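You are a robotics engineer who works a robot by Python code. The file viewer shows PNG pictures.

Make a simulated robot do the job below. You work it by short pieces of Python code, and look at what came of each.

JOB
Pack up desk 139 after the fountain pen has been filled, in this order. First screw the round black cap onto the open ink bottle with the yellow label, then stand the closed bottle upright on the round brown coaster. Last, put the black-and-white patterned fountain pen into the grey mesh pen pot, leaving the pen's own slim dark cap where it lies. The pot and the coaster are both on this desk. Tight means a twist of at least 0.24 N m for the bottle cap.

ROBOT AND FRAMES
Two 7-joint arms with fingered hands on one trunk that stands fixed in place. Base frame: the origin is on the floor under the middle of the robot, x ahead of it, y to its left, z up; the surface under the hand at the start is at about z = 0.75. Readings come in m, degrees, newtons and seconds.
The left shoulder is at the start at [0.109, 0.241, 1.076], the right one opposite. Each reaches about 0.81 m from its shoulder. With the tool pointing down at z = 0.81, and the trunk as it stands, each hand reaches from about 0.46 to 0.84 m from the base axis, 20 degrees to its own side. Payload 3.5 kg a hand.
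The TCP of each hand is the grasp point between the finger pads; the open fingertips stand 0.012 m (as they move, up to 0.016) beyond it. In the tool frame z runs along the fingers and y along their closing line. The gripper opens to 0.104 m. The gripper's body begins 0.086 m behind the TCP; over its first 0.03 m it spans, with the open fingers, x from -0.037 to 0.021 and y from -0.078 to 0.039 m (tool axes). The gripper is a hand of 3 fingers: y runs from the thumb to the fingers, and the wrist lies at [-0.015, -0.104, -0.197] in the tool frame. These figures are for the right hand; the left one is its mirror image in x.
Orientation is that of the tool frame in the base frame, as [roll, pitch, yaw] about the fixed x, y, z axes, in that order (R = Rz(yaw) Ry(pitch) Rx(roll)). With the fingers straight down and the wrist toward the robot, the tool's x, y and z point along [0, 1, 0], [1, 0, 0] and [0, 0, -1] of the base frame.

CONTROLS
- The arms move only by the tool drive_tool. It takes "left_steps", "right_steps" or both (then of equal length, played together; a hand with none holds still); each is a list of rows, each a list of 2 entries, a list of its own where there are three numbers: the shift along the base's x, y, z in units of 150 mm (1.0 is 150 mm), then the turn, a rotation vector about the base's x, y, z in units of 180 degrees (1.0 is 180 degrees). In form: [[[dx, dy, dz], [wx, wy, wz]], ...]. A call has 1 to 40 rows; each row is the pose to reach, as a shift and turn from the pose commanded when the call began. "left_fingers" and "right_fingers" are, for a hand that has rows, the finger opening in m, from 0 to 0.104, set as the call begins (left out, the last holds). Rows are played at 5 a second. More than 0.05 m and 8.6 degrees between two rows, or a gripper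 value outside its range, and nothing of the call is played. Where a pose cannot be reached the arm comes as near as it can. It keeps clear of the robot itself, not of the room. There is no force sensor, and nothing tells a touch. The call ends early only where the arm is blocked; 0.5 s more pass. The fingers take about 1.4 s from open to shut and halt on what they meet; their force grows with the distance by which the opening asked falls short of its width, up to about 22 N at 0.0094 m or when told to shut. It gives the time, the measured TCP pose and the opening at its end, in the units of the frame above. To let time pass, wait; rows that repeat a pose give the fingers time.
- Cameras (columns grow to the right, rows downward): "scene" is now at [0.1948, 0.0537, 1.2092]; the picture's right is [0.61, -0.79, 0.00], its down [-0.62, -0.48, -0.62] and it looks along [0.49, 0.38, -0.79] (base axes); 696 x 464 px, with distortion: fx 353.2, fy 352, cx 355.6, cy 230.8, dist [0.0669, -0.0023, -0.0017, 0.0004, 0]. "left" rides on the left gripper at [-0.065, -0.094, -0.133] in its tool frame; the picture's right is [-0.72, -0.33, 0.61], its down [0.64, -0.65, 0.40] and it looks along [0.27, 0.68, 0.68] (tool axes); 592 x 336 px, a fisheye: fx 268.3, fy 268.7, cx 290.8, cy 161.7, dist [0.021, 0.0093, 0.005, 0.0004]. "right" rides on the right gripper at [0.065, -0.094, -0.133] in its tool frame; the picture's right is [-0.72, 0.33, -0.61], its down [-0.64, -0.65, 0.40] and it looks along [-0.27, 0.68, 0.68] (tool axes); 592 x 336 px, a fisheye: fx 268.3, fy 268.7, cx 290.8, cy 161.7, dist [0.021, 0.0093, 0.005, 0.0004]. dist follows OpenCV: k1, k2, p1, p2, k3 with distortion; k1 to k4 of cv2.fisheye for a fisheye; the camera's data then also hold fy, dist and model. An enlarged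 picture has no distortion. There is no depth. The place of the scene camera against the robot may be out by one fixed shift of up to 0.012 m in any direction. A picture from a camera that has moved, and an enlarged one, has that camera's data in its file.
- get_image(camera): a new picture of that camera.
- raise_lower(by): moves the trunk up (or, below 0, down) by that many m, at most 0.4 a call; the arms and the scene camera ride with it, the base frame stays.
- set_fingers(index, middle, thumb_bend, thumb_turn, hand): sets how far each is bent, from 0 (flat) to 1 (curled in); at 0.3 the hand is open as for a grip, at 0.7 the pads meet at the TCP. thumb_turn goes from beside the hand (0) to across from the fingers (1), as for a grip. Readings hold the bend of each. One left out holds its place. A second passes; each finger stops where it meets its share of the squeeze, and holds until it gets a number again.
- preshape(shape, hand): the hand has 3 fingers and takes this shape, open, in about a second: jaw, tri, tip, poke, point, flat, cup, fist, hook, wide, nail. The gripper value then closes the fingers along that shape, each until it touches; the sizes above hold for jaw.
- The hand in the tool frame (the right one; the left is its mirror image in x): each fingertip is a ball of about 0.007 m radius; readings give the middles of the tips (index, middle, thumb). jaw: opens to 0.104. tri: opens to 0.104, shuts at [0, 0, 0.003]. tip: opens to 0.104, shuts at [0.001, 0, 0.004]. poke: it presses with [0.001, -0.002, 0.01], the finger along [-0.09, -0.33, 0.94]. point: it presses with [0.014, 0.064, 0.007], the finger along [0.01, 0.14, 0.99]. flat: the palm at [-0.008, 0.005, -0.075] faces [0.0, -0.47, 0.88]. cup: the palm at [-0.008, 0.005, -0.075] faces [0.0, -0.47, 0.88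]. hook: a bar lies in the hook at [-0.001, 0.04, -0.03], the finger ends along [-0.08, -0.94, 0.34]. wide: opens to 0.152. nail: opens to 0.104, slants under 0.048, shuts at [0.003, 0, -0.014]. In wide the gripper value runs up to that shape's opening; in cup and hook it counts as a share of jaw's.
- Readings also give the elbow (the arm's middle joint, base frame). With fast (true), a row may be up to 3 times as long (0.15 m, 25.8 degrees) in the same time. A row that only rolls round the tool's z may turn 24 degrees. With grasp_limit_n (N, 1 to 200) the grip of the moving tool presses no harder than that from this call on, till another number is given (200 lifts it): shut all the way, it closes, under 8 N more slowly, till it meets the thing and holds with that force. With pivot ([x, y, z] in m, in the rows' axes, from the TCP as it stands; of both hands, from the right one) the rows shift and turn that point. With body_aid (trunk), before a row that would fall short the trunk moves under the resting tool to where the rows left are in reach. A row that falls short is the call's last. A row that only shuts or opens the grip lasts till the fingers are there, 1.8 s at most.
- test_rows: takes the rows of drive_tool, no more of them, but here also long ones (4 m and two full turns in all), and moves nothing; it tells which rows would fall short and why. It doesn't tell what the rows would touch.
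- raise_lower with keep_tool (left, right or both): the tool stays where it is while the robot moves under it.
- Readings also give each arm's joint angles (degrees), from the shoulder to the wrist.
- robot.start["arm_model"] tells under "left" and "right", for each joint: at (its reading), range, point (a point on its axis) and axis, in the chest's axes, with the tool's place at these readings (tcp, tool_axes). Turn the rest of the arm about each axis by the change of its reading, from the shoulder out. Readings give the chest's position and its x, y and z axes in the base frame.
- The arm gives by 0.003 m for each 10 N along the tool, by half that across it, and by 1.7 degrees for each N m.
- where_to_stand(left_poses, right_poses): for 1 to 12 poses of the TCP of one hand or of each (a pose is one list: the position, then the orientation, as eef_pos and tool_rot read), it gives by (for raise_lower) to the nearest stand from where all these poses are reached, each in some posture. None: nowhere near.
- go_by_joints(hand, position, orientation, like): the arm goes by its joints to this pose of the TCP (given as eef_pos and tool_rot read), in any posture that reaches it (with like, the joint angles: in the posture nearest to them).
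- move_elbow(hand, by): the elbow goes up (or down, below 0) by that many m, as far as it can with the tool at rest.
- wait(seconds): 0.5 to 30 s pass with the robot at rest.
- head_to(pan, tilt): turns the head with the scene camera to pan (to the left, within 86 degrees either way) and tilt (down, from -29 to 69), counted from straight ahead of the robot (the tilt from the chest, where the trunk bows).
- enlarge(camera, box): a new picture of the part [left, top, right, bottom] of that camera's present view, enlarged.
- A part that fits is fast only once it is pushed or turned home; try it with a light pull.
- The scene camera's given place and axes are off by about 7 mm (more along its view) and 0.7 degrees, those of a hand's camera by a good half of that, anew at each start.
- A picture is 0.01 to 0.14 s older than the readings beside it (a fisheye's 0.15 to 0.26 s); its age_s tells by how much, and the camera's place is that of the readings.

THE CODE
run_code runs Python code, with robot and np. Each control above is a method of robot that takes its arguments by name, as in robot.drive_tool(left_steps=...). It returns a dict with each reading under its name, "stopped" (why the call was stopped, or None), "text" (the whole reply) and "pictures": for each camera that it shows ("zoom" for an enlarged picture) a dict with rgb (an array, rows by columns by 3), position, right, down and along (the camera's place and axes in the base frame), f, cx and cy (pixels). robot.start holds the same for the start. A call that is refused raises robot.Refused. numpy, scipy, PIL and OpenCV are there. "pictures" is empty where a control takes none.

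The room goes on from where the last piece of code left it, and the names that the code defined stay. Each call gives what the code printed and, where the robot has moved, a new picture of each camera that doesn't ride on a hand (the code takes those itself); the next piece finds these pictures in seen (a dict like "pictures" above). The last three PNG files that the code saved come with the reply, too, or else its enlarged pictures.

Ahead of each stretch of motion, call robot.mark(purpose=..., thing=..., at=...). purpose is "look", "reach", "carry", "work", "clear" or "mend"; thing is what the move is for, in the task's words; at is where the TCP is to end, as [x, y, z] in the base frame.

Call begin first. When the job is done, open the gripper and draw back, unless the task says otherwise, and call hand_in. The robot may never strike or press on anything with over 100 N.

Request:
begin()

```text
The code runs in /workdir/runs/start0.
clock: 0.0
left_eef_pos: [0.3317, 0.4575, 1.0474]
left_tool_rot: [179.9, 0.0, 89.9]
left_width: 0.1038
left_shape: jaw
left_bend: [0.3, 0.3, 0.3, 0.97]
left_fingertips: [[-0.006, 0.058, 0.0028], [0.0115, 0.0587, 0.004], [0.0002, -0.0588, 0.001]]
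left_joint angles: [1.3, 70.8, 73.2, 127.1, 93.0, -114.4, 20.4]
left_elbow: [0.1054, 0.5341, 1.0035]
right_eef_pos: [0.403, 0.0672, 1.1029]
right_tool_rot: [-180.0, 0.0, 90.0]
right_width: 0.1037
right_shape: jaw
right_bend: [0.3, 0.3, 0.3, 0.97]
right_fingertips: [[0.0065, 0.0575, 0.0037], [-0.0107, 0.0587, 0.0046], [0.0, -0.0586, 0.0026]]
right_joint angles: [129.7, -2.2, -66.7, 100.5, 81.9, -115.2, 98.4]
right_elbow: [0.3748, -0.2017, 1.2161]
trunk travel left (down, up): [-0.175, 0.579]
chest position: [0.0904, -0.0015, 1.0809]
chest axes: [[0.9685, 0.0, -0.2489], [0.0, 1.0, 0.0], [0.2489, 0.0, 0.9685]]
head pan, tilt: [37.7, 51.8]
at 0 s; pictures: scene
```

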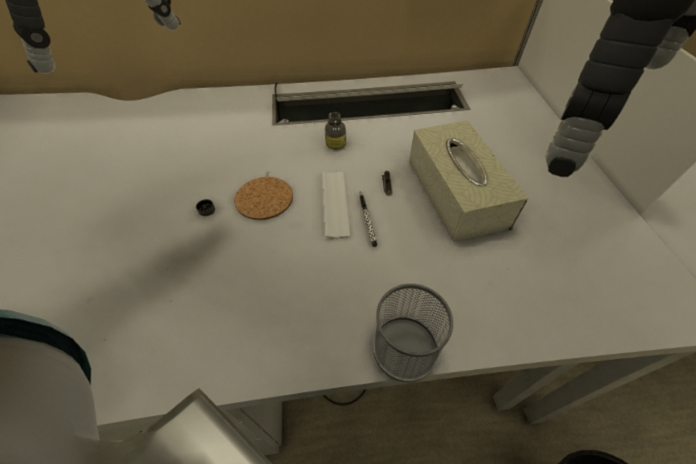

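```python
import json
print(robot.start.keys())
for k,v in robot.start.items():
    if k not in('pictures','text'): print(k, v)
p=robot.start['pictures']['scene']
print({k:v for k,v in p.items() if k!='rgb'})
from PIL import Image
def save(p,name): Image.fromarray(np.asarray(p['rgb']).astype('uint8')).save(name)
z1=robot.enlarge(camera='scene',box=[290,95,400,170])
print(z1['pictures'].keys(), {k:v for k,v in z1['pictures']['zoom'].items() if k!='rgb'})
z2=robot.enlarge(camera='scene',box=[170,160,305,250])
z3=robot.enlarge(camera='scene',box=[300,160,435,255])
```

```text
dict_keys(['stopped', 'text', 'clock', 'left_eef_pos', 'left_tool_rot', 'left_width', 'left_shape', 'left_bend', 'left_fingertips', 'left_joint angles', 'left_elbow', 'right_eef_pos', 'right_tool_rot', 'right_width', 'right_shape', 'right_bend', 'right_fingertips', 'right_joint angles', 'right_elbow', 'trunk travel left (down, up)', 'chest position', 'chest axes', 'head pan, tilt', 'pictures', 'arm_model'])
stopped None
clock 0.0
left_eef_pos [0.3317, 0.4575, 1.0474]
left_tool_rot [179.9, 0.0, 89.9]
left_width 0.1038
left_shape jaw
left_bend [0.3, 0.3, 0.3, 0.97]
left_fingertips [[-0.006, 0.058, 0.0028], [0.0115, 0.0587, 0.004], [0.0002, -0.0588, 0.001]]
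left_joint angles [1.3, 70.8, 73.2, 127.1, 93.0, -114.4, 20.4]
left_elbow [0.1054, 0.5341, 1.0035]
right_eef_pos [0.403, 0.0672, 1.1029]
right_tool_rot [-180.0, 0.0, 90.0]
right_width 0.1037
right_shape jaw
right_bend [0.3, 0.3, 0.3, 0.97]
right_fingertips [[0.0065, 0.0575, 0.0037], [-0.0107, 0.0587, 0.0046], [0.0, -0.0586, 0.0026]]
right_joint angles [129.7, -2.2, -66.7, 100.5, 81.9, -115.2, 98.4]
right_elbow [0.3748, -0.2017, 1.2161]
trunk travel left (down, up) [-0.175, 0.579]
chest position [0.0904, -0.0015, 1.0809]
chest axes [[0.9685, 0.0, -0.2489], [0.0, 1.0, 0.0], [0.2489, 0.0, 0.9685]]
head pan, tilt [37.7, 51.8]
arm_model {'left': {'at': [1.34, 70.79, 73.17, 127.06, 93.03, -114.39, 20.43], 'range': [[-66.0, 170.0], [-23.0, 147.0], [-147.0, 147.0], [2.0, 144.0], [-164.0, 164.0], [-115.0, 115.0], [-172.0, 172.0]], 'point': [[0.02, 0.1735, 0.0], [0.02, 0.2405, 0.0], [0.0207, 0.326, -0.0298], [0.03, 0.5344, -0.073], [0.0535, 0.5332, 0.0176], [0.0932, 0.473, 0.1926], [0.1361, 0.473, 0.1583]], 'axis': [[0.0, -1.0, 0.0], [0.9997, 0.0, 0.0234], [-0.0077, -0.9443, 0.3289], [0.9633, -0.0952, -0.2509], [-0.2094, 0.3178, -0.9247], [-0.2184, -0.937, -0.2726], [-0.7816, 0.0008, 0.6237]], 'slides': [False, False, False, False, False, False, False], 'tcp': [0.2434, 0.4577, 0.0276], 'tool_axes': [[0.0008, 1.0, -0.0003], [0.9685, -0.0007, 0.2489], [0.2489, -0.0005, -0.9685]]}, 'right': {'at': [129.71, -2.19, -66.65, 100.46, 81.91, -115.17, 98.38], 'range': [[-66.0, 170.0], [-23.0, 147.0], [-147.0, 147.0], [2.0, 144.0], [-164.0, 164.0], [-115.0, 115.0], [-172.0, 172.0]], 'point': [[0.02, -0.1735, 0.0], [0.02, -0.2405, 0.0], [0.0896, -0.2371, 0.0578], [0.2438, -0.2027, 0.2007], [0.2271, -0.117, 0.2346], [0.1485, 0.0524, 0.2653], [0.1915, 0.0525, 0.231]], 'axis': [[0.0, -1.0, 0.0],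 [0.639, 0.0, -0.7692], [0.7687, 0.0381, 0.6385], [-0.575, -0.396, 0.7159], [-0.415, 0.8953, 0.1619], [0.6171, 0.1463, 0.7731], [0.7815, 0.0001, -0.6239]], 'slides': [False, False, False, False, False, False, False], 'tcp': [0.2987, 0.0676, 0.1002], 'tool_axes': [[-0.0005, 1.0, -0.0004], [0.9686, 0.0006, 0.2487], [0.2487, -0.0002, -0.9686]]}}
{'position': array([0.1948, 0.0537, 1.2092]), 'right': array([ 0.6116, -0.7911,  0.    ]), 'down': array([-0.6216, -0.4805, -0.6187]), 'along': array([ 0.4895,  0.3784, -0.7856]), 'f': 353.2, 'cx': 355.6, 'cy': 230.8, 'fy': 352.0, 'dist': array([ 0.0669, -0.0023, -0.0017,  0.0004,  0.    ]), 'model': 'radial', 'age_s': 0.082}
dict_keys(['zoom']) {'position': array([0.1948, 0.0537, 1.2092]), 'right': array([ 0.6116, -0.7911,  0.    ]), 'down': array([-0.6216, -0.4805, -0.6187]), 'along': array([ 0.4895,  0.3784, -0.7856]), 'f': 2193.3, 'cx': 413.4, 'cy': 836.5, 'age_s': 0.082}
at 0 s; pictures: 002_zoom.png, 003_zoom.png, 004_zoom.png
```

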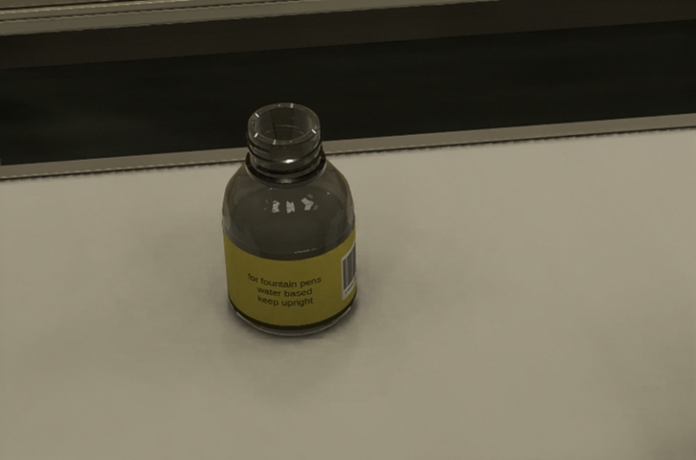

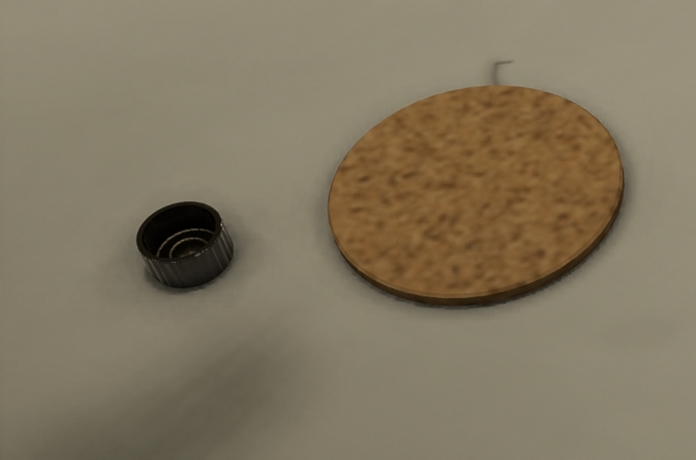

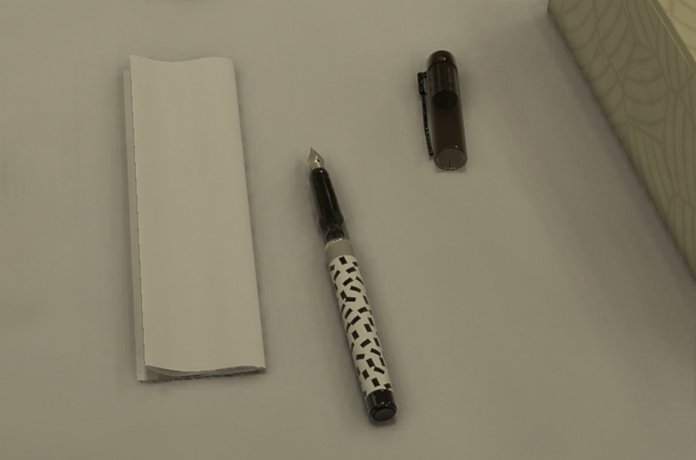

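```python
import cv2
from scipy.spatial.transform import Rotation as Rot
np.set_printoptions(precision=4,suppress=True)
def ray(p,u,v):
    fx=p['f']; fy=p.get('fy',fx)
    K=np.array([[fx,0,p['cx']],[0,fy,p['cy']],[0,0,1.]])
    m=p.get('model')
    pts=np.array([[[u,v]]],float)
    if m is None or p.get('dist') is None: x,y=(u-p['cx'])/fx,(v-p['cy'])/fy
    elif 'fish' in m: x,y=cv2.fisheye.undistortPoints(pts,K,np.array(p['dist'],float)[:4])[0,0]
    else: x,y=cv2.undistortPoints(pts,K,np.array(p['dist'],float))[0,0]
    d=x*np.array(p['right'])+y*np.array(p['down'])+np.array(p['along'])
    return np.array(p['position'],float),d/np.linalg.norm(d)
def onz(p,u,v,z=0.75):
    o,d=ray(p,u,v); return o+d*(z-o[2])/d[2]
def proj(p,P):
    P=np.atleast_2d(np.array(P,float))-np.array(p['position'])
    C=np.stack([P@np.array(p['right']),P@np.array(p['down']),P@np.array(p['along'])],1)
    fx=p['f']; fy=p.get('fy',fx)
    K=np.array([[fx,0,p['cx']],[0,fy,p['cy']],[0,0,1.]])
    m=p.get('model')
    if m is None or p.get('dist') is None: return np.stack([C[:,0]/C[:,2]*fx+p['cx'],C[:,1]/C[:,2]*fy+p['cy']],1)
    if 'fish' in m: return cv2.fisheye.projectPoints(C[:,None,:],np.zeros(3),np.zeros(3),K,np.array(p['dist'],float)[:4])[0][:,0]
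    return cv2.projectPoints(C,np.zeros(3),np.zeros(3),K,np.array(p['dist'],float))[0][:,0]
S0=p
for n,(u,v) in dict(cap=(205,208),coaster=(264,198),bottle=(336,143),pentip=(360,190),penend=(374,245),pencap=(387,183),pot=(406,348),box1=(456,240),box2=(411,162),box3=(512,229)).items():
    print(n,onz(S0,u,v))
L=robot.get_image(camera='left'); R=robot.get_image(camera='right')
L0=L['pictures']['left'];R0=R['pictures']['right']
print({k:v for k,v in L0.items() if k!='rgb'})
print({k:v for k,v in R0.items() if k!='rgb'})
save(L0,'l0.png');save(R0,'r0.png')
Image.fromarray(S0['rgb']).resize((1392,928),Image.LANCZOS).save('s0.png')
```

```text
cap [0.3618 0.5106 0.75  ]
coaster [0.4402 0.449  0.75  ]
bottle [0.6379 0.4469 0.75  ]
pentip [0.5608 0.3265 0.75  ]
penend [0.476  0.2337 0.75  ]
pencap [0.6057 0.298  0.75  ]
pot [0.3666 0.1036 0.75  ]
box1 [0.5649 0.1352 0.75  ]
box2 [0.6819 0.2941 0.75  ]
box3 [0.6405 0.0742 0.75  ]
{'position': array([0.236 , 0.3918, 1.1807]), 'right': array([-0.3262, -0.7196, -0.613 ]), 'down': array([-0.6523,  0.6407, -0.4049]), 'along': array([ 0.6841,  0.2678, -0.6784]), 'f': 268.3, 'cx': 290.8, 'cy': 161.7, 'fy': 268.7, 'dist': array([0.021 , 0.0093, 0.005 , 0.0004]), 'model': 'fisheye', 'age_s': 0.179}
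{'position': array([0.3079, 0.1337, 1.2354]), 'right': array([ 0.3279, -0.7188,  0.613 ]), 'down': array([-0.6523, -0.6417, -0.4035]), 'along': array([ 0.6835, -0.2676, -0.6792]), 'f': 268.3, 'cx': 290.8, 'cy': 161.7, 'fy': 268.7, 'dist': array([0.021 , 0.0093, 0.005 , 0.0004]), 'model': 'fisheye', 'age_s': 0.227}
at 0 s; pictures: l0.png, r0.png, s0.png
```

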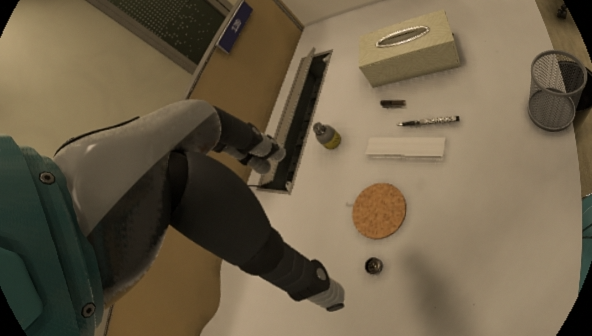

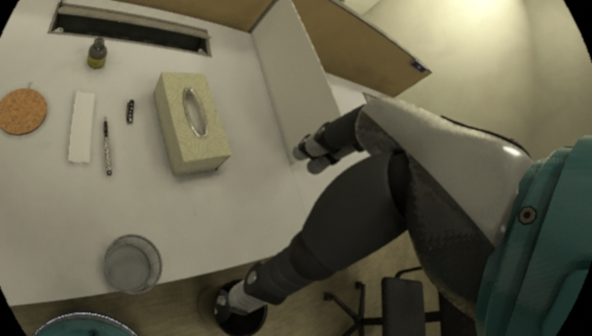

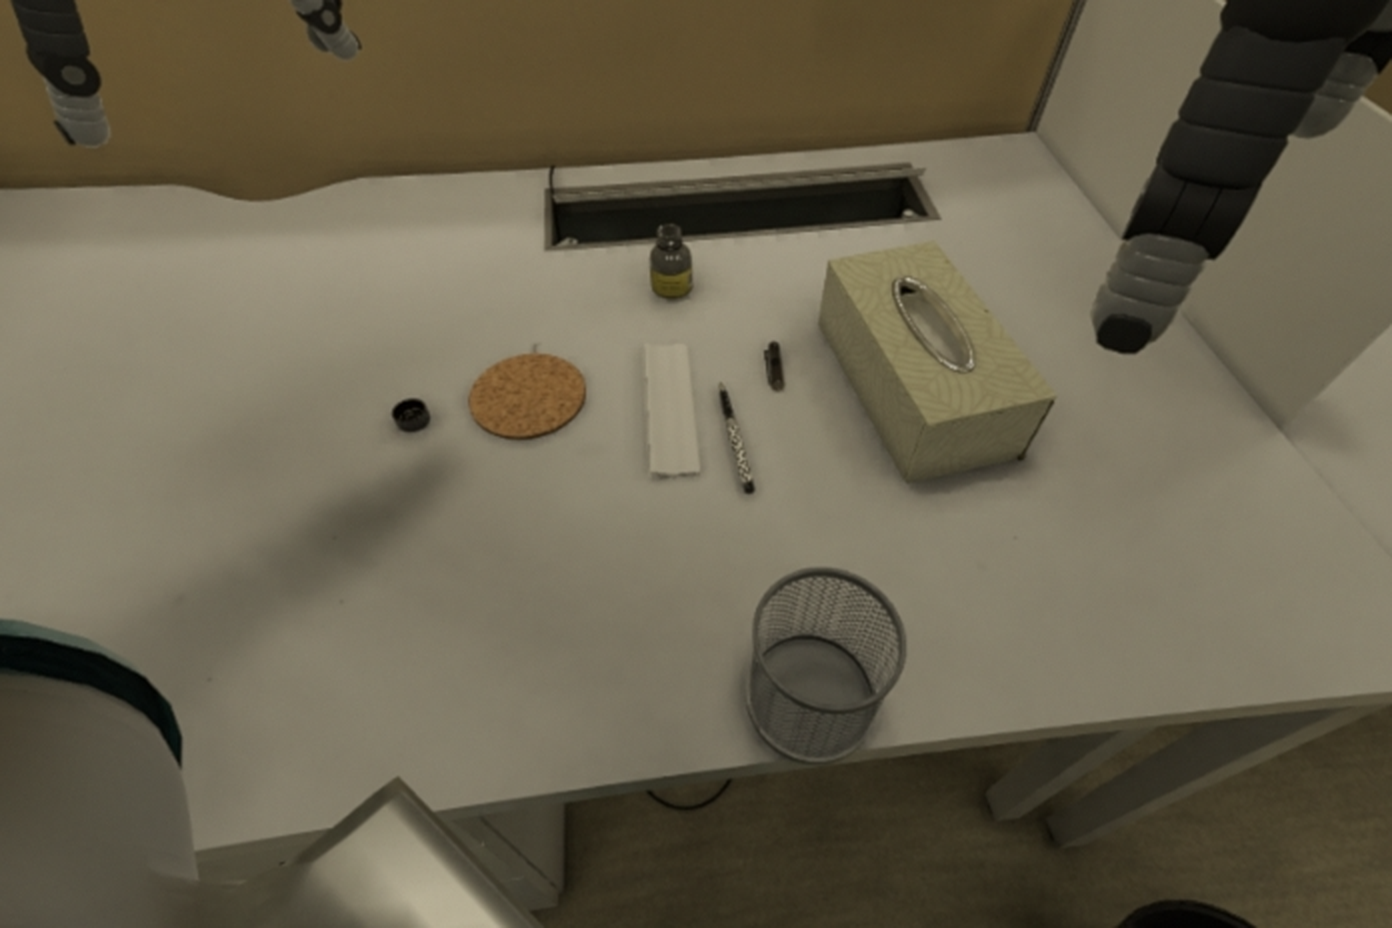

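```python
def zoom(cam,box,name=None):
    z=robot.enlarge(camera=cam,box=box)['pictures']['zoom']
    if name: save(z,name)
    return z
Zcap=zoom('scene',[175,188,235,228],'a.png')
ZcapL=zoom('left',[344,246,404,286],'b.png')
ZbL=zoom('left',[282,105,372,165],'c.png')
for z in (Zcap,ZcapL,ZbL): print({k:v for k,v in z.items() if k!='rgb'},z['rgb'].shape)
```

```text
{'position': array([0.1948, 0.0537, 1.2092]), 'right': array([ 0.6116, -0.7911,  0.    ]), 'down': array([-0.6216, -0.4805, -0.6187]), 'along': array([ 0.4895,  0.3784, -0.7856]), 'f': 4070.1, 'cx': 2061.1, 'cy': 490.1, 'age_s': 0.082} (460, 696, 3)
{'position': array([0.236 , 0.3918, 1.1807]), 'right': array([-0.3262, -0.7196, -0.613 ]), 'down': array([-0.6523,  0.6407, -0.4049]), 'along': array([ 0.6841,  0.2678, -0.6784]), 'f': 2159.6, 'cx': -447.2, 'cy': -627.9, 'age_s': 0.179} (592, 592, 3)
{'position': array([0.236 , 0.3918, 1.1807]), 'right': array([-0.3262, -0.7196, -0.613 ]), 'down': array([-0.6523,  0.6407, -0.4049]), 'along': array([ 0.6841,  0.2678, -0.6784]), 'f': 1695.4, 'cx': 55.9, 'cy': 472.1, 'age_s': 0.179} (592, 592, 3)
at 0 s; pictures: a.png, b.png, c.png
```

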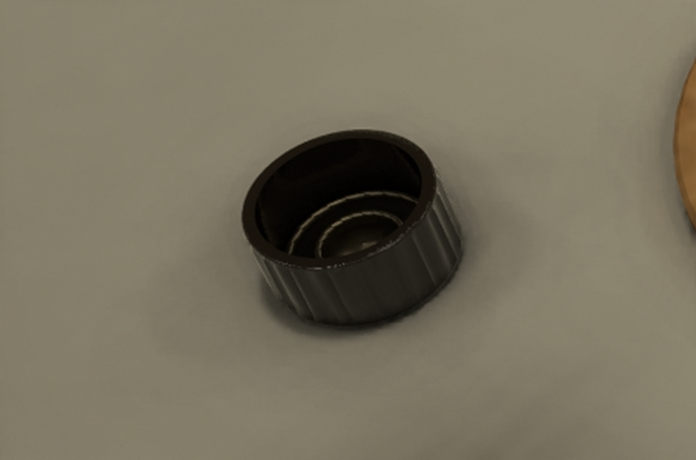

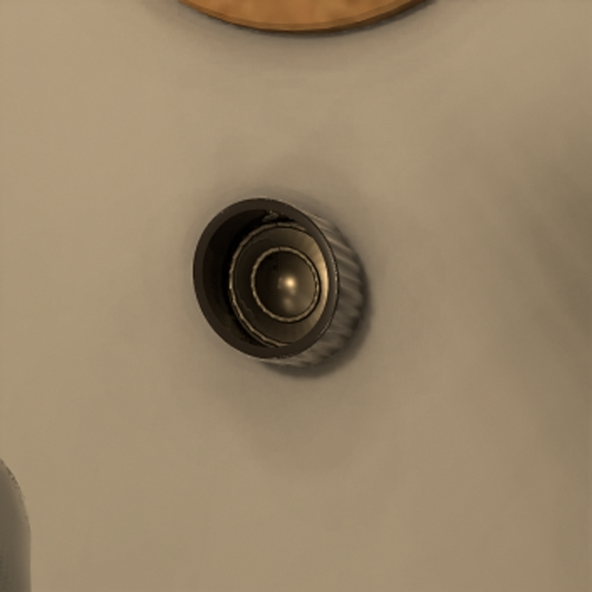

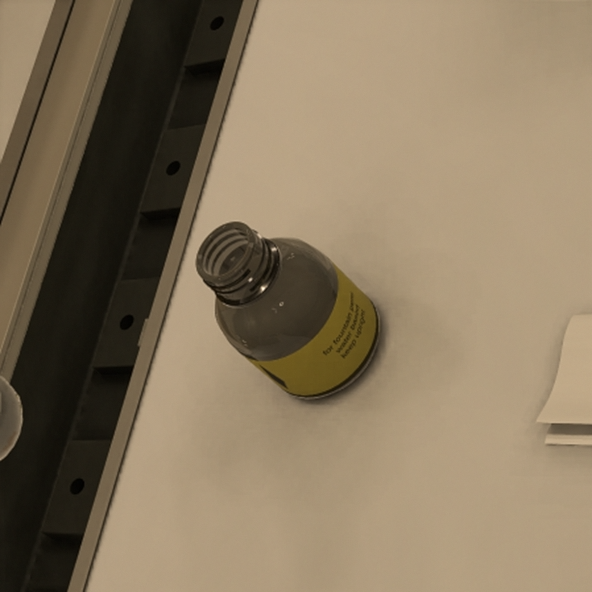

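```python
ZbS=zoom('scene',[301,103,371,158],'a.png')
ZbR=zoom('right',[67,28,127,78],'b.png')
ZpotS=zoom('scene',[340,272,490,390],'c.png')
for z in (ZbS,ZbR,ZpotS): print({k:v for k,v in z.items() if k!='rgb'},z['rgb'].shape)
```

```text
{'position': array([0.1948, 0.0537, 1.2092]), 'right': array([ 0.6116, -0.7911,  0.    ]), 'down': array([-0.6216, -0.4805, -0.6187]), 'along': array([ 0.4895,  0.3784, -0.7856]), 'f': 2995.5, 'cx': 513.4, 'cy': 1076.0, 'age_s': 0.082} (460, 696, 3)
{'position': array([0.3079, 0.1337, 1.2354]), 'right': array([ 0.3279, -0.7188,  0.613 ]), 'down': array([-0.6523, -0.6417, -0.4035]), 'along': array([ 0.6835, -0.2676, -0.6792]), 'f': 1266.0, 'cx': 1498.4, 'cy': 974.3, 'age_s': 0.227} (592, 592, 3)
{'position': array([0.1948, 0.0537, 1.2092]), 'right': array([ 0.6116, -0.7911,  0.    ]), 'down': array([-0.6216, -0.4805, -0.6187]), 'along': array([ 0.4895,  0.3784, -0.7856]), 'f': 1388.2, 'cx': 117.1, 'cy': -161.3, 'age_s': 0.082} (460, 696, 3)
at 0 s; pictures: a.png, b.png, c.png
```

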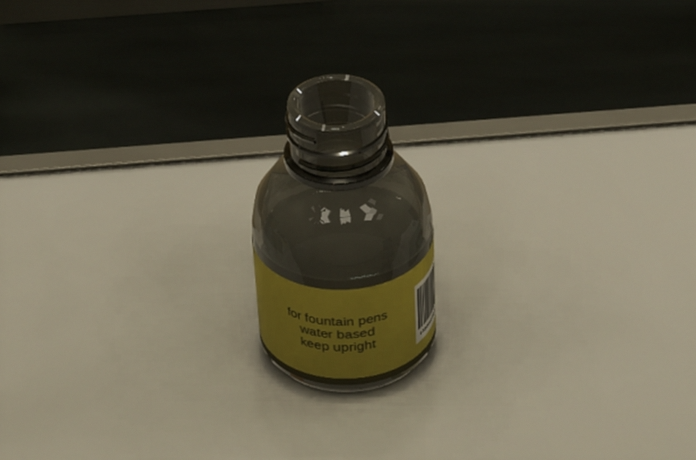

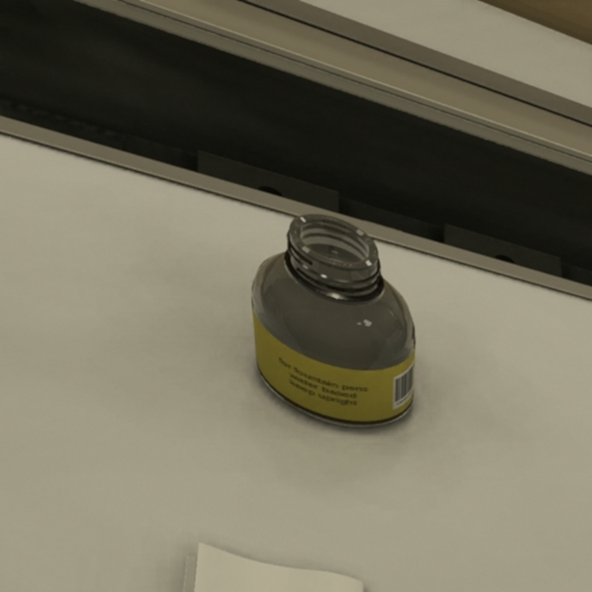

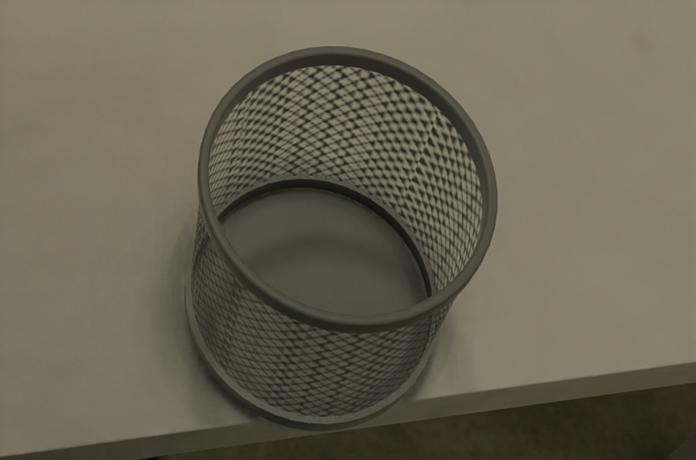

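```python
def tri(obs):
    A=np.zeros((3,3));b=np.zeros(3);rs=[]
    for p,u,v in obs:
        o,d=ray(p,u,v);M=np.eye(3)-np.outer(d,d);A+=M;b+=M@o;rs.append((o,M))
    X=np.linalg.solve(A,b)
    return X,[round(float(np.linalg.norm(M@(X-o))),4) for o,M in rs]
print('mouth',tri([(ZbS,336,103),(ZbR,333,241),(ZbL,230,254)]))
print('mouth SL',tri([(ZbS,336,103),(ZbL,230,254)]))
print('mouth RL',tri([(ZbR,333,241),(ZbL,230,254)]))
print('caprim',tri([(Zcap,339,198),(ZcapL,265,279)]))
print('pen tip',tri([(S0,360,190),(L0,397,124),(R0,106,116)]))
print('pen end',tri([(S0,374.5,245.5),(L0,459,118),(R0,109.5,175)]))
print('coaster',tri([(S0,264,197.5),(L0,379,210),(R0,21,111)]))
from scipy.optimize import least_squares
def circfit(p,pts,z):
    P=np.array([onz(p,u,v,z)[:2] for u,v in pts])
    r=least_squares(lambda x:np.linalg.norm(P-x[:2],axis=1)-x[2],[*P.mean(0),0.01])
    return r.x,np.abs(r.fun).max()
capS=[(242,222),(300,140),(362,129),(420,152),(436,183),(400,242),(330,268),(270,259)]
capL=[(193,270),(215,217),(255,198),(310,217),(338,280),(320,338),(272,360),(220,335)]
for z in (0.755,0.76,0.765,0.77):
    print(z,circfit(Zcap,capS,z),circfit(ZcapL,capL,z))
print('cap bottom S',circfit(Zcap,[(275,298),(305,319),(350,325),(400,312),(440,286),(462,250)],0.75))
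print('cap bottom L',circfit(ZcapL,[(340,238),(358,270),(362,300),(352,335),(330,358),(300,366)],0.75))
print('bottle bottom S',circfit(ZbS,[(262,345),(285,376),(315,387),(350,390),(390,383),(420,365),(435,340)],0.752))
print('bottle bottom L',circfit(ZbL,[(372,303),(381,325),(375,355),(355,381),(325,397),(300,399)],0.752))
print('bottle bottom R',circfit(ZbR,[(258,376),(280,402),(320,421),(360,428),(395,422),(412,408)],0.752))
for z in (0.81,0.82,0.83):
    print(z,circfit(ZbS,[(288,103),(300,83),(335,74),(370,83),(385,104),(370,124),(335,132),(300,122)],z),
      circfit(ZbL,[(196,262),(207,236),(236,221),(256,230),(263,250),(250,277),(225,288),(203,281)],z))
```

```text
mouth (array([0.6304, 0.4504, 0.8133]), [0.008, 0.006, 0.0022])
mouth SL (array([0.6418, 0.4528, 0.8052]), [0.0039, 0.0039])
mouth RL (array([0.622 , 0.4503, 0.8182]), [0.0002, 0.0002])
caprim (array([0.3618, 0.5137, 0.7528]), [0.0024, 0.0024])
pen tip (array([0.5521, 0.3279, 0.7534]), [0.0066, 0.0015, 0.0053])
pen end (array([0.4713, 0.2374, 0.7493]), [0.0066, 0.0009, 0.0062])
coaster (array([0.4357, 0.4531, 0.7513]), [0.0063, 0.0013, 0.0056])
0.755 (array([0.3635, 0.512 , 0.0143]), np.float64(0.0005719728519064226)) (array([0.3589, 0.513 , 0.014 ]), np.float64(0.0002266523604661872))
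0.76 (array([0.3616, 0.507 , 0.0141]), np.float64(0.0005656763638662021)) (array([0.3575, 0.5116, 0.0138]), np.float64(0.0002239902467820326))
0.765 (array([0.3597, 0.5019, 0.0139]), np.float64(0.0005593798758835415)) (array([0.356 , 0.5102, 0.0137]), np.float64(0.00022132813308663006))
0.77 (array([0.3579, 0.4969, 0.0138]), np.float64(0.0005530833878933522)) (array([0.3546, 0.5088, 0.0135]), np.float64(0.00021866601940952538))
cap bottom S (array([0.3609, 0.5046, 0.0144]), np.float64(6.373124236381915e-05))
cap bottom L (array([0.3564, 0.5112, 0.0134]), np.float64(6.251176085610155e-05))
bottle bottom S (array([0.6356, 0.4448, 0.0211]), np.float64(0.00027455941066689346))
bottle bottom L (array([0.6275, 0.4521, 0.0207]), np.float64(0.0003042033750891987))
bottle bottom R (array([0.6245, 0.4526, 0.0215]), np.float64(0.000353823873765393))
0.81 (array([0.6423, 0.4507, 0.0112]), np.float64(0.00041267984016002054)) (array([0.631 , 0.4522, 0.0127]), np.float64(0.0012662240668174837))
0.82 (array([0.6311, 0.4407, 0.0109]), np.float64(0.0004023421660514972)) (array([0.6204, 0.4505, 0.0123]), np.float64(0.001232066426193645))
0.83 (array([0.6199, 0.4308, 0.0106]), np.float64(0.00039200449192319624)) (array([0.6097, 0.4489, 0.012 ]), np.float64(0.001197908785506744))
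at 0 s; pictures: none, as the robot has not moved
```

```python
AM=robot.start['arm_model']
CH_p=np.array(robot.start['chest position']); CH_R=np.array(robot.start['chest axes']).T
def Rrpy(r): return Rot.from_euler('xyz',r,degrees=True).as_matrix()
def rpy(R): return Rot.from_matrix(R).as_euler('xyz',degrees=True)
def rv(ax,deg): 
    ax=np.array(ax,float); return Rot.from_rotvec(ax/np.linalg.norm(ax)*np.radians(deg)).as_matrix()
def fk(h,q,pts=False):
    m=AM[h]; R=np.eye(3); t=np.zeros(3); J=[]
    for i in range(7):
        a=np.array(m['axis'][i]); a=a/np.linalg.norm(a); pt=np.array(m['point'][i])
        J.append((CH_p+CH_R@(R@pt+t),CH_R@R@a))
        Ri=Rot.from_rotvec(a*np.radians(q[i]-m['at'][i])).as_matrix()
        t=R@(pt-Ri@pt)+t; R=R@Ri
    P=CH_p+CH_R@(R@np.array(m['tcp'])+t); RT=CH_R@R@np.array(m['tool_axes']).T
    return (P,RT,J) if pts else (P,RT)
for h in('left','right'):
    P,RT,J=fk(h,AM[h]['at'],True); print(P,rpy(RT),[j[0].round(3) for j in J])
def ik(h,P,R,q0,w=0.02,it=80):
    lo,hi=np.array(AM[h]['range']).T; q=np.array(q0,float); mid=(lo+hi)/2; half=(hi-lo)/2
    for k in range(it):
        p,r,J=fk(h,q,True)
        e=np.r_[P-p,0.3*Rot.from_matrix(R@r.T).as_rotvec()]
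        Jm=np.array([np.r_[np.cross(a,p-o),0.3*a] for o,a in J]).T
        act=np.ones(7,bool)
        for _ in range(3):
            Ja=Jm*act
            Ji=Ja.T@np.linalg.inv(Ja@Ja.T+1e-5*np.eye(6))
            g=-((q-mid)/half)**5*act
            dq=Ji@e+(w*(np.eye(7)-Ji@Ja)@g*5 if k<it-8 else 0)
            bad=((q<=lo+1e-6)&(dq<0))|((q>=hi-1e-6)&(dq>0))
            if not bad.any(): break
            act&=~bad
        dq=np.degrees(dq); s=np.abs(dq).max()
        if s>10: dq*=10/s
        q=np.clip(q+dq,lo,hi)
    p,r,J=fk(h,q,True)
    return q,np.linalg.norm(P-p),np.degrees(np.linalg.norm(Rot.from_matrix(R@r.T).as_rotvec())),J[3][0],np.min(np.minimum(q-lo,hi-q))
def frame(z,y):
    z=np.array(z,float);z/=np.linalg.norm(z);y=np.array(y,float);y-=z*(y@z);y/=np.linalg.norm(y)
    return np.stack([np.cross(y,z),y,z],1)
def down(az): return frame([0,0,-1],[np.cos(np.radians(az)),np.sin(np.radians(az)),0])
def show(h,P,R,q0,tag=''):
    q,ep,er,el,mg=ik(h,np.array(P,float),R,q0)
    print(tag,q.round(0),'err %.4f %.1f'%(ep,er),'elbow',el.round(2),'margin %.0f'%mg); return q
qL0=np.array(AM['left']['at']);qR0=np.array(AM['right']['at'])
for az in (-60,-30,0,30,60,90): show('left',[0.357,0.511,0.763],down(az),qL0,'Lcap az%d'%az)
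for P in ([0.38,0.30,0.82],[0.42,0.25,0.82],[0.45,0.2,0.88]):
    q=qR0
    for az in (0,30,60,90,120,150,180,210): q=show('right',P,down(az),q,'R %s az%d'%(P,az))
    q=qR0
    for az in (-30,-60,-90): q=show('right',P,down(az),q,'R %s az%d'%(P,az))
for uv in [(100,424),(400,381),(690,348),(273,124),(470,110),(519,66),(0,95),(640,213)]: print(uv,onz(S0,*uv))
```

```text
[0.333  0.4562 1.047 ] [180.       0.0284  89.9599] [array([0.11 , 0.172, 1.076]), array([0.11 , 0.239, 1.076]), array([0.103, 0.324, 1.047]), array([0.101, 0.533, 1.003]), array([0.147, 0.532, 1.085]), array([0.229, 0.472, 1.244]), array([0.262, 0.472, 1.2  ])]
[0.4046 0.0661 1.1036] [-179.9875    0.0133   90.0339] [array([ 0.11 , -0.175,  1.076]), array([ 0.11 , -0.242,  1.076]), array([ 0.192, -0.239,  1.115]), array([ 0.376, -0.204,  1.215]), array([ 0.369, -0.119,  1.252]), array([0.3  , 0.051, 1.301]), array([0.333, 0.051, 1.257])]
Lcap az-60 [-19.  61.  40.  93. 102. -84. -76.] err 0.0000 0.0 elbow [0.06 0.51 0.95] margin 31
Lcap az-30 [-20.  47.  49. 107.  85. -77. -46.] err 0.0000 0.0 elbow [0.02 0.48 0.91] margin 37
Lcap az0 [-20.  38.  50. 120.  62. -74. -13.] err 0.0000 0.0 elbow [-0.    0.44  0.88] margin 24
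Lcap az30 [-20.  36.  44. 130.  37. -78.  25.] err 0.0000 0.0 elbow [-0.    0.43  0.87] margin 14
Lcap az60 [-21.  49.  32. 133.  23. -92.  70.] err 0.0000 0.0 elbow [0.02 0.48 0.91] margin 11
Lcap az90 [ -21.   78.   17.  128.   39. -102.  123.] err 0.0000 0.0 elbow [0.1  0.54 1.01] margin 13
R [0.38, 0.3, 0.82] az0 [  93.  -23.  -89.   73.   55. -115.  128.] err 0.1775 39.8 elbow [ 0.37 -0.1   1.02] margin 0
R [0.38, 0.3, 0.82] az30 [  81.  -23.  -85.   77.   35. -101.   84.] err 0.1224 24.5 elbow [ 0.36 -0.1   0.97] margin 0
R [0.38, 0.3, 0.82] az60 [ 98. -23. -97.  74.  59. -61.  53.] err 0.0482 7.8 elbow [ 0.37 -0.1   1.04] margin 0
R [0.38, 0.3, 0.82] az90 [ 96. -23. -94.  64.  82. -50.   4.] err 0.0331 5.5 elbow [ 0.37 -0.1   1.04] margin 0
R [0.38, 0.3, 0.82] az120 [ 98. -23. -97.  58. 112. -52. -44.] err 0.0360 5.5 elbow [ 0.37 -0.1   1.04] margin 0
R [0.38, 0.3, 0.82] az150 [ 94. -23. -90.  49. 112. -69. -70.] err 0.0792 15.8 elbow [ 0.37 -0.1   1.03] margin 0
R [0.38, 0.3, 0.82] az180 [ 94. -23. -89.  41. 112. -82. -88.] err 0.1341 32.5 elbow [ 0.37 -0.1   1.03] margin 0
R [0.38, 0.3, 0.82] az210 [  95.  -23.  -89.   48.  109.  -94. -113.] err 0.1515 28.5 elbow [ 0.37 -0.1   1.03] margin 0
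R [0.38, 0.3, 0.82] az-30 [ 110.  -23.  -96.   65.   83. -109.  160.] err 0.2050 43.4 elbow [ 0.38 -0.1   1.1 ] margin 0
R [0.38, 0.3, 0.82] az-60 [ 100.  -23.  -92.   54.   83. -110.  172.] err 0.2134 37.9 elbow [ 0.38 -0.1   1.05] margin 0
R [0.38, 0.3, 0.82] az-90 [  88.  -23.  -82.   70.   69. -115.  172.] err 0.1526 21.3 elbow [ 0.37 -0.1   1.  ] margin 0
R [0.42, 0.25, 0.82] az0 [  93.  -23.  -93.   73.   52. -107.  114.] err 0.1089 23.2 elbow [ 0.37 -0.1   1.02] margin 0
R [0.42, 0.25, 0.82] az30 [ 85. -23. -86.  78.  36. -85.  70.] err 0.0117 2.1 elbow [ 0.36 -0.1   0.99] margin 0
R [0.42, 0.25, 0.82] az60 [ 89. -17. -87.  80.  51. -65.  40.] err 0.0000 0.0 elbow [ 0.38 -0.13  1.  ] margin 6
R [0.42, 0.25, 0.82] az90 [ 89. -17. -84.  70.  76. -58.  -6.] err 0.0000 0.0 elbow [ 0.38 -0.13  1.  ] margin 6
R [0.42, 0.25, 0.82] az120 [ 94. -23. -87.  48. 106. -65. -53.] err 0.0148 3.0 elbow [ 0.37 -0.1   1.03] margin 0
R [0.42, 0.25, 0.82] az150 [ 99. -23. -97.  43. 126. -73. -83.] err 0.0502 9.9 elbow [ 0.37 -0.1   1.05] margin 0
R [0.42, 0.25, 0.82] az180 [ 100.  -23.  -98.   46.  126.  -85. -106.] err 0.0777 12.5 elbow [ 0.38 -0.1   1.05] margin 0
R [0.42, 0.25, 0.82] az210 [  96.  -23.  -85.   35.  106.  -99. -117.] err 0.1344 35.4 elbow [ 0.37 -0.1   1.04] margin 0
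R [0.42, 0.25, 0.82] az-30 [  94.  -23.  -87.   64.   61. -115.  145.] err 0.1380 33.5 elbow [ 0.37 -0.1   1.03] margin 0
R [0.42, 0.25, 0.82] az-60 [  89.  -23.  -83.   67.   61. -115.  164.] err 0.1157 23.8 elbow [ 0.37 -0.1   1.01] margin 0
R [0.42, 0.25, 0.82] az-90 [  93.  -23.  -86.   66.   74. -115.  172.] err 0.1168 16.5 elbow [ 0.37 -0.1   1.02] margin 0
R [0.45, 0.2, 0.88] az0 [111. -23. -95.  78.  62. -93. 104.] err 0.0096 2.1 elbow [ 0.37 -0.1   1.1 ] margin 0
R [0.45, 0.2, 0.88] az30 [107. -14. -92.  88.  56. -78.  77.] err 0.0000 0.0 elbow [ 0.4  -0.14  1.09] margin 9
R [0.45, 0.2, 0.88] az60 [101.  -7. -86.  88.  64. -64.  39.] err 0.0000 0.0 elbow [ 0.41 -0.18  1.06] margin 16
R [0.45, 0.2, 0.88] az90 [ 97.  -7. -81.  77.  85. -62.  -8.] err 0.0000 0.0 elbow [ 0.4  -0.18  1.04] margin 16
R [0.45, 0.2, 0.88] az120 [ 97. -16. -76.  55. 103. -75. -53.] err 0.0000 0.0 elbow [ 0.39 -0.13  1.04] margin 7
R [0.45, 0.2, 0.88] az150 [105. -23. -91.  37. 128. -85. -88.] err 0.0197 5.2 elbow [ 0.38 -0.1   1.08] margin 0
R [0.45, 0.2, 0.88] az180 [ 107.  -23.  -94.   32.  128.  -96. -109.] err 0.0619 17.5 elbow [ 0.38 -0.1   1.09] margin 0
R [0.45, 0.2, 0.88] az210 [ 103.  -23.  -82.   42.  108. -109. -129.] err 0.0761 16.4 elbow [ 0.38 -0.1   1.07] margin 0
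R [0.45, 0.2, 0.88] az-30 [ 101.  -23.  -85.   66.   61. -115.  134.] err 0.0752 20.9 elbow [ 0.38 -0.1   1.06] margin 0
R [0.45, 0.2, 0.88] az-60 [ 106.  -23.  -89.   72.   72. -115.  149.] err 0.0669 9.1 elbow [ 0.38 -0.1   1.08] margin 0
R [0.45, 0.2, 0.88] az-90 [ 108.  -23.  -91.   63.   90. -115.  172.] err 0.0843 11.9 elbow [ 0.38 -0.1   1.09] margin 0
(100, 424) [0.0873 0.3319 0.75  ]
(400, 381) [0.3277 0.0876 0.75  ]
(690, 348) [ 0.588  -0.1715  0.75  ]
(273, 124) [0.6038 0.5938 0.75  ]
(470, 110) [0.9068 0.2833 0.75  ]
(519, 66) [1.1477 0.2732 0.75  ]
(0, 95) [0.3055 1.1133 0.75  ]
(640, 213) [ 0.7975 -0.0744  0.75  ]
at 0 s; pictures: none, as the robot has not moved
```

```python
def yawrange(P):
    q0,ep,er,el,mg=ik('right',np.array(P),down(45),qR0)
    out=[]
    for sg in (1,-1):
        q=q0;last=None
        for az in range(45,45+sg*200,sg*15):
            q,ep,er,el,mg=ik('right',np.array(P),down(az),q,it=30)
            if ep>0.001 or er>0.5 or mg<3: break
            last=az
        out.append(last)
    return out
for z in (0.88,0.95):
  for x in (0.42,0.48,0.54):
    print(z,x,[(y,yawrange([x,y,z])) for y in (-0.05,0.02,0.09,0.16)])
def side(head,pitch):  # left hand, camera on top, closing line level
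    h=np.radians(head);p=np.radians(pitch)
    return frame([np.cos(h)*np.cos(p),np.sin(h)*np.cos(p),-np.sin(p)],[-np.sin(h),np.cos(h),0])
for hd in (10,-10,-30,-50,-70): show('left',[0.626,0.452,0.772],side(hd,28),qL0,'Lbot %d'%hd)
for hd in (-30,-50,-70,-90,-110): show('left',[0.48,0.03,0.90],side(hd,28),qL0,'Lhold %d'%hd)
for hd in (10,-10,-30,-50,-70): show('left',[0.434,0.454,0.778],side(hd,28),qL0,'Lcoast %d'%hd)
```

```text
0.88 0.42 [(-0.05, [240, -60]), (0.02, [210, -75]), (0.09, [195, -30]), (0.16, [150, 0])]
0.88 0.48 [(-0.05, [180, -90]), (0.02, [180, -90]), (0.09, [165, -45]), (0.16, [135, 0])]
0.88 0.54 [(-0.05, [150, -105]), (0.02, [150, -75]), (0.09, [135, -45]), (0.16, [105, 0])]
0.95 0.42 [(-0.05, [195, -75]), (0.02, [180, -75]), (0.09, [180, -45]), (0.16, [150, 0])]
0.95 0.48 [(-0.05, [165, -90]), (0.02, [165, -90]), (0.09, [150, -45]), (0.16, [120, 0])]
0.95 0.54 [(-0.05, [150, -90]), (0.02, [150, -75]), (0.09, [120, -30]), (0.16, [105, 0])]
Lbot 10 [ 26.   2.  12.  97. -44. -55. 117.] err 0.0000 0.0 elbow [0.2  0.26 0.79] margin 25
Lbot -10 [ 21.   9.  19. 100. -11. -44.  90.] err 0.0000 0.0 elbow [0.17 0.3  0.78] margin 32
Lbot -30 [ 19.  22.  20.  95.  30. -38.  62.] err 0.0000 0.0 elbow [0.16 0.36 0.8 ] margin 45
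Lbot -50 [ 23.  34.  17.  79.  73. -42.  25.] err 0.0000 0.0 elbow [0.17 0.41 0.84] margin 57
Lbot -70 [ 40.  38.  13.  52.  92. -63.  -6.] err 0.0000 0.0 elbow [0.23 0.43 0.88] margin 50
Lhold -30 [ -66.  147.   77.  140.   32. -100.  172.] err 0.0814 16.2 elbow [0.38 0.38 1.11] margin 0
Lhold -50 [-66. 144.  69. 144.  19. -87. 172.] err 0.0409 9.4 elbow [0.37 0.39 1.11] margin 0
Lhold -70 [-66. 136.  59. 143.   3. -64. 172.] err 0.0119 2.9 elbow [0.34 0.43 1.1 ] margin 0
Lhold -90 [-66. 129.  56. 133.  -9. -31. 171.] err 0.0000 0.0 elbow [0.32 0.46 1.09] margin 0
Lhold -110 [-66. 129.  60. 119. 164.  -2.  -9.] err 0.0034 1.0 elbow [0.32 0.46 1.1 ] margin 0
Lcoast 10 [ -9.  -1.  19. 133. -34. -54. 114.] err 0.0000 0.0 elbow [0.01 0.24 0.79] margin 11
Lcoast -10 [-12.  -1.  35. 132.  10. -41.  77.] err 0.0000 0.0 elbow [-0.    0.25  0.79] margin 12
Lcoast -30 [-10.   6.  45. 123.  53. -46.  40.] err 0.0000 0.0 elbow [0.01 0.29 0.8 ] margin 21
Lcoast -50 [ -5.  16.  50. 109.  79. -61.  17.] err 0.0000 0.0 elbow [0.03 0.34 0.8 ] margin 35
Lcoast -70 [ -2.  30.  45.  92.  96. -73.   2.] err 0.0000 0.0 elbow [0.06 0.41 0.83] margin 42
at 0 s; pictures: none, as the robot has not moved
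```

```python
from scipy.spatial.transform import Slerp
CMD={h:(np.array(robot.start[h+'_eef_pos'],float),Rrpy(robot.start[h+'_tool_rot'])) for h in('left','right')}
LAST=robot.start
def ang(Ra,Rb): return np.degrees(np.linalg.norm(Rot.from_matrix(Rb@Ra.T).as_rotvec()))
def dense(keys,dp=0.035,da=7.5,smooth=0.25):
    # keys: list of (P,R); gives a dense, corner-rounded path and its cost (in rows)
    Ps=[];Qs=[]
    for (Pa,Ra),(Pb,Rb) in zip(keys[:-1],keys[1:]):
        c=max(np.linalg.norm(np.array(Pb)-Pa)/dp,ang(Ra,Rb)/da,1e-3); n=max(int(c*20),2)
        w=Rot.from_matrix(Rb@Ra.T).as_rotvec()
        for s in np.arange(n)/n:
            Ps.append(np.array(Pa)*(1-s)+np.array(Pb)*s); Qs.append(Rot.from_matrix(Rot.from_rotvec(w*s).as_matrix()@Ra).as_quat())
    Ps.append(np.array(keys[-1][0],float));Qs.append(Rot.from_matrix(keys[-1][1]).as_quat())
    Ps=np.array(Ps);Qs=np.array(Qs)
    for i in range(1,len(Qs)):
        if Qs[i]@Qs[i-1]<0: Qs[i]*=-1
    k=int(smooth*100)
    if len(keys)>2 and k>0:
        P2=Ps.copy();Q2=Qs.copy()
        for i in range(len(Ps)):
            w=min(k,i,len(Ps)-1-i); P2[i]=Ps[i-w:i+w+1].mean(0);Q2[i]=Qs[i-w:i+w+1].mean(0)
        Ps,Qs=P2,Q2
    Rs=Rot.from_quat(Qs)
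    c=np.r_[0,np.cumsum(np.maximum(np.linalg.norm(np.diff(Ps,axis=0),axis=1)/dp,np.degrees((Rs[1:]*Rs[:-1].inv()).magnitude())/da)+1e-9)]
    return Ps,Rs,c
def ease(n,r=2.0):
    t=(np.arange(n)+0.5); v=np.minimum(1,np.minimum(t+0.3,n-t+0.1)/r); return np.cumsum(v)/v.sum(),v.sum()
def sample(d,n=None):
    Ps,Rs,c=d
    if n is None:
        n=1
        while ease(n)[1]<c[-1]: n+=1
    s=np.clip(ease(n)[0]*c[-1],0,c[-1]); sl=Slerp(c,Rs)
    return [(np.array([np.interp(x,c,Ps[:,j]) for j in range(3)]),sl(x).as_matrix()) for x in s]
def path(h,keys,n=None,start=None,**kw): return sample(dense([start or CMD[h]]+[(np.array(P,float),R) for P,R in keys],**kw),n)
def rows(h,ps):
    P0,R0=CMD[h]
    return [[((P-P0)/0.15).tolist(),(Rot.from_matrix(R@R0.T).as_rotvec()/np.pi).tolist()] for P,R in ps]
def meas(h,r=None):
    r=r or LAST; return np.array(r[h+'_eef_pos']),Rrpy(r[h+'_tool_rot'])
def report(r,hs=('left','right')):
    global LAST
    LAST=r
    print('t',r.get('clock'),'stopped',r['stopped'])
    for h in hs:
        P,R=meas(h,r)
        print(h,P,r[h+'_tool_rot'],'dev',(P-CMD[h][0]).round(4),np.degrees(Rot.from_matrix(R@CMD[h][1].T).as_rotvec()).round(2),'w',r[h+'_width'],'elbow',r[h+'_elbow'],'\n   q',r[h+'_joint angles'],'tips',r[h+'_fingertips'],r[h+'_bend'])
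def go(left=None,right=None,**kw):
    if left and right:
        n=max(len(left),len(right)); left=left+[left[-1]]*(n-len(left)); right=right+[right[-1]]*(n-len(right))
    if left: kw['left_steps']=rows('left',left)
    if right: kw['right_steps']=rows('right',right)
    r=robot.drive_tool(**kw)
    if left: CMD['left']=left[-1]
    if right: CMD['right']=right[-1]
    report(r,[h for h,x in(('left',left),('right',right)) if x])
    if r['stopped']: print(r['text'])
    return r
def test(left=None,right=None):
    kw={}
    if left and right:
        n=max(len(left),len(right)); left=left+[left[-1]]*(n-len(left)); right=right+[right[-1]]*(n-len(right))
    if left: kw['left_steps']=rows('left',left)
    if right: kw['right_steps']=rows('right',right)
    r=robot.test_rows(**kw); print(r['text']); return r
A=lambda *a:np.array(a,float)
def follow(h,ps,q,tag='',every=4):
    for i,(P,R) in enumerate(ps):
        q,ep,er,el,mg=ik(h,P,R,q,w=0.004,it=16)
        if i%every==0 or i==len(ps)-1 or ep>0.002: print(tag,i,P.round(3),q.round(0),'err %.4f %.1f'%(ep,er),'elbow',el.round(2),'mg %.0f'%mg)
    return q
HO=A(0.48,0.08,0.98)
kl=[(A(0.357,0.511,0.84),down(0)),(A(0.357,0.511,0.763),down(0)),(A(0.357,0.511,0.82),down(0)),(HO,side(-90,0)),(HO,side(-90,0))]
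kr=[CMD['right']]*3+[(HO+A(0,-0.08,0),frame([0,1,0],[0,0,1])),(HO,frame([0,1,0],[0,0,1]))]
r=test(kl,kr); print({k:v for k,v in r.items() if k!='text'})
q=follow('left',path('left',kl[:4]),qL0,'L')
q2=follow('right',path('right',kr[3:]),qR0,'R')
```

```text
right hand would fall short: row 4 (row 4: joint 4 at its end (1 is at the shoulder); short by 0.087 m and 66.0 degrees; another posture of the arm reaches the last pose; with body_aid the robot looks for a place from which the rows are in reach)
left fingertips at the last pose, as now bent (base frame): [[0.539, 0.077, 0.986], [0.539, 0.076, 0.969], [0.421, 0.078, 0.98]]
right fingertips at the last pose, as now bent (base frame): [[0.475, 0.083, 1.039], [0.492, 0.084, 1.04], [0.481, 0.082, 0.922]]
{'stopped': None, 'right hand would fall short': 'row 4 (row 4: joint 4 at its end (1 is at the shoulder); short by 0.087 m and 66.0 degrees; another posture of the arm reaches the last pose; with body_aid the robot looks for a place from which the rows are in reach)', 'left fingertips at the last pose, as now bent (base frame)': [[0.539, 0.077, 0.986], [0.539, 0.076, 0.969], [0.421, 0.078, 0.98]], 'right fingertips at the last pose, as now bent (base frame)': [[0.475, 0.083, 1.039], [0.492, 0.084, 1.04], [0.481, 0.082, 0.922]], 'pictures': {}}
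L 0 [0.333 0.461 1.034] [  -1.   68.   74.  128.   91. -113.   18.] err 0.0000 0.0 elbow [0.09 0.53 0.99] mg 2
L 4 [0.349 0.494 0.905] [-14.  50.  66. 129.  75. -96.   1.] err 0.0000 0.0 elbow [0.04 0.49 0.92] mg 15
L 8 [0.358 0.507 0.801] [-18.  40.  54. 123.  65. -80. -10.] err 0.0000 0.0 elbow [0.01 0.45 0.89] mg 21
L 12 [0.39  0.394 0.863] [-10.  46.  49. 128.  82. -84.  15.] err 0.0000 0.0 elbow [0.05 0.47 0.89] mg 16
L 16 [0.426 0.27  0.91 ] [  0.  46.  32. 132.  89. -71.  37.] err 0.0000 0.0 elbow [0.09 0.47 0.88] mg 12
L 20 [0.461 0.145 0.956] [ 14.  35.   8. 134.  81. -56.  55.] err 0.0000 0.0 elbow [0.14 0.42 0.83] mg 10
L 23 [0.48 0.08 0.98] [ 19.  23.  -4. 132.  72. -48.  61.] err 0.0000 0.0 elbow [0.16 0.36 0.8 ] mg 12
R 0 [0.405 0.066 1.1  ] [ 131.    0.  -68.  104.   82. -111.   99.] err 0.0000 0.0 elbow [ 0.38 -0.22  1.22] mg 4
R 4 [0.423 0.05  1.071] [123.  20. -74. 132.  60. -89. 102.] err 0.0000 0.0 elbow [ 0.38 -0.32  1.18] mg 12
R 8 [0.441 0.034 1.042] [108.  41. -87. 144.  17. -56. 103.] err 0.0040 0.3 elbow [ 0.36 -0.42  1.09] mg 0
R 12 [0.46  0.018 1.012] [ 61.  47. -62. 130. -40.  -9. 118.] err 0.0000 0.0 elbow [ 0.28 -0.45  0.93] mg 14
R 16 [0.478 0.01  0.983] [ 36.  16. -26.  98. -36.  53.  92.] err 0.0000 0.0 elbow [ 0.24 -0.31  0.81] mg 39
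R 19 [0.48 0.08 0.98] [ 40.   6. -32.  90. -38.  53.  85.] err 0.0000 0.0 elbow [ 0.26 -0.26  0.81] mg 29
at 0 s; pictures: scene
```

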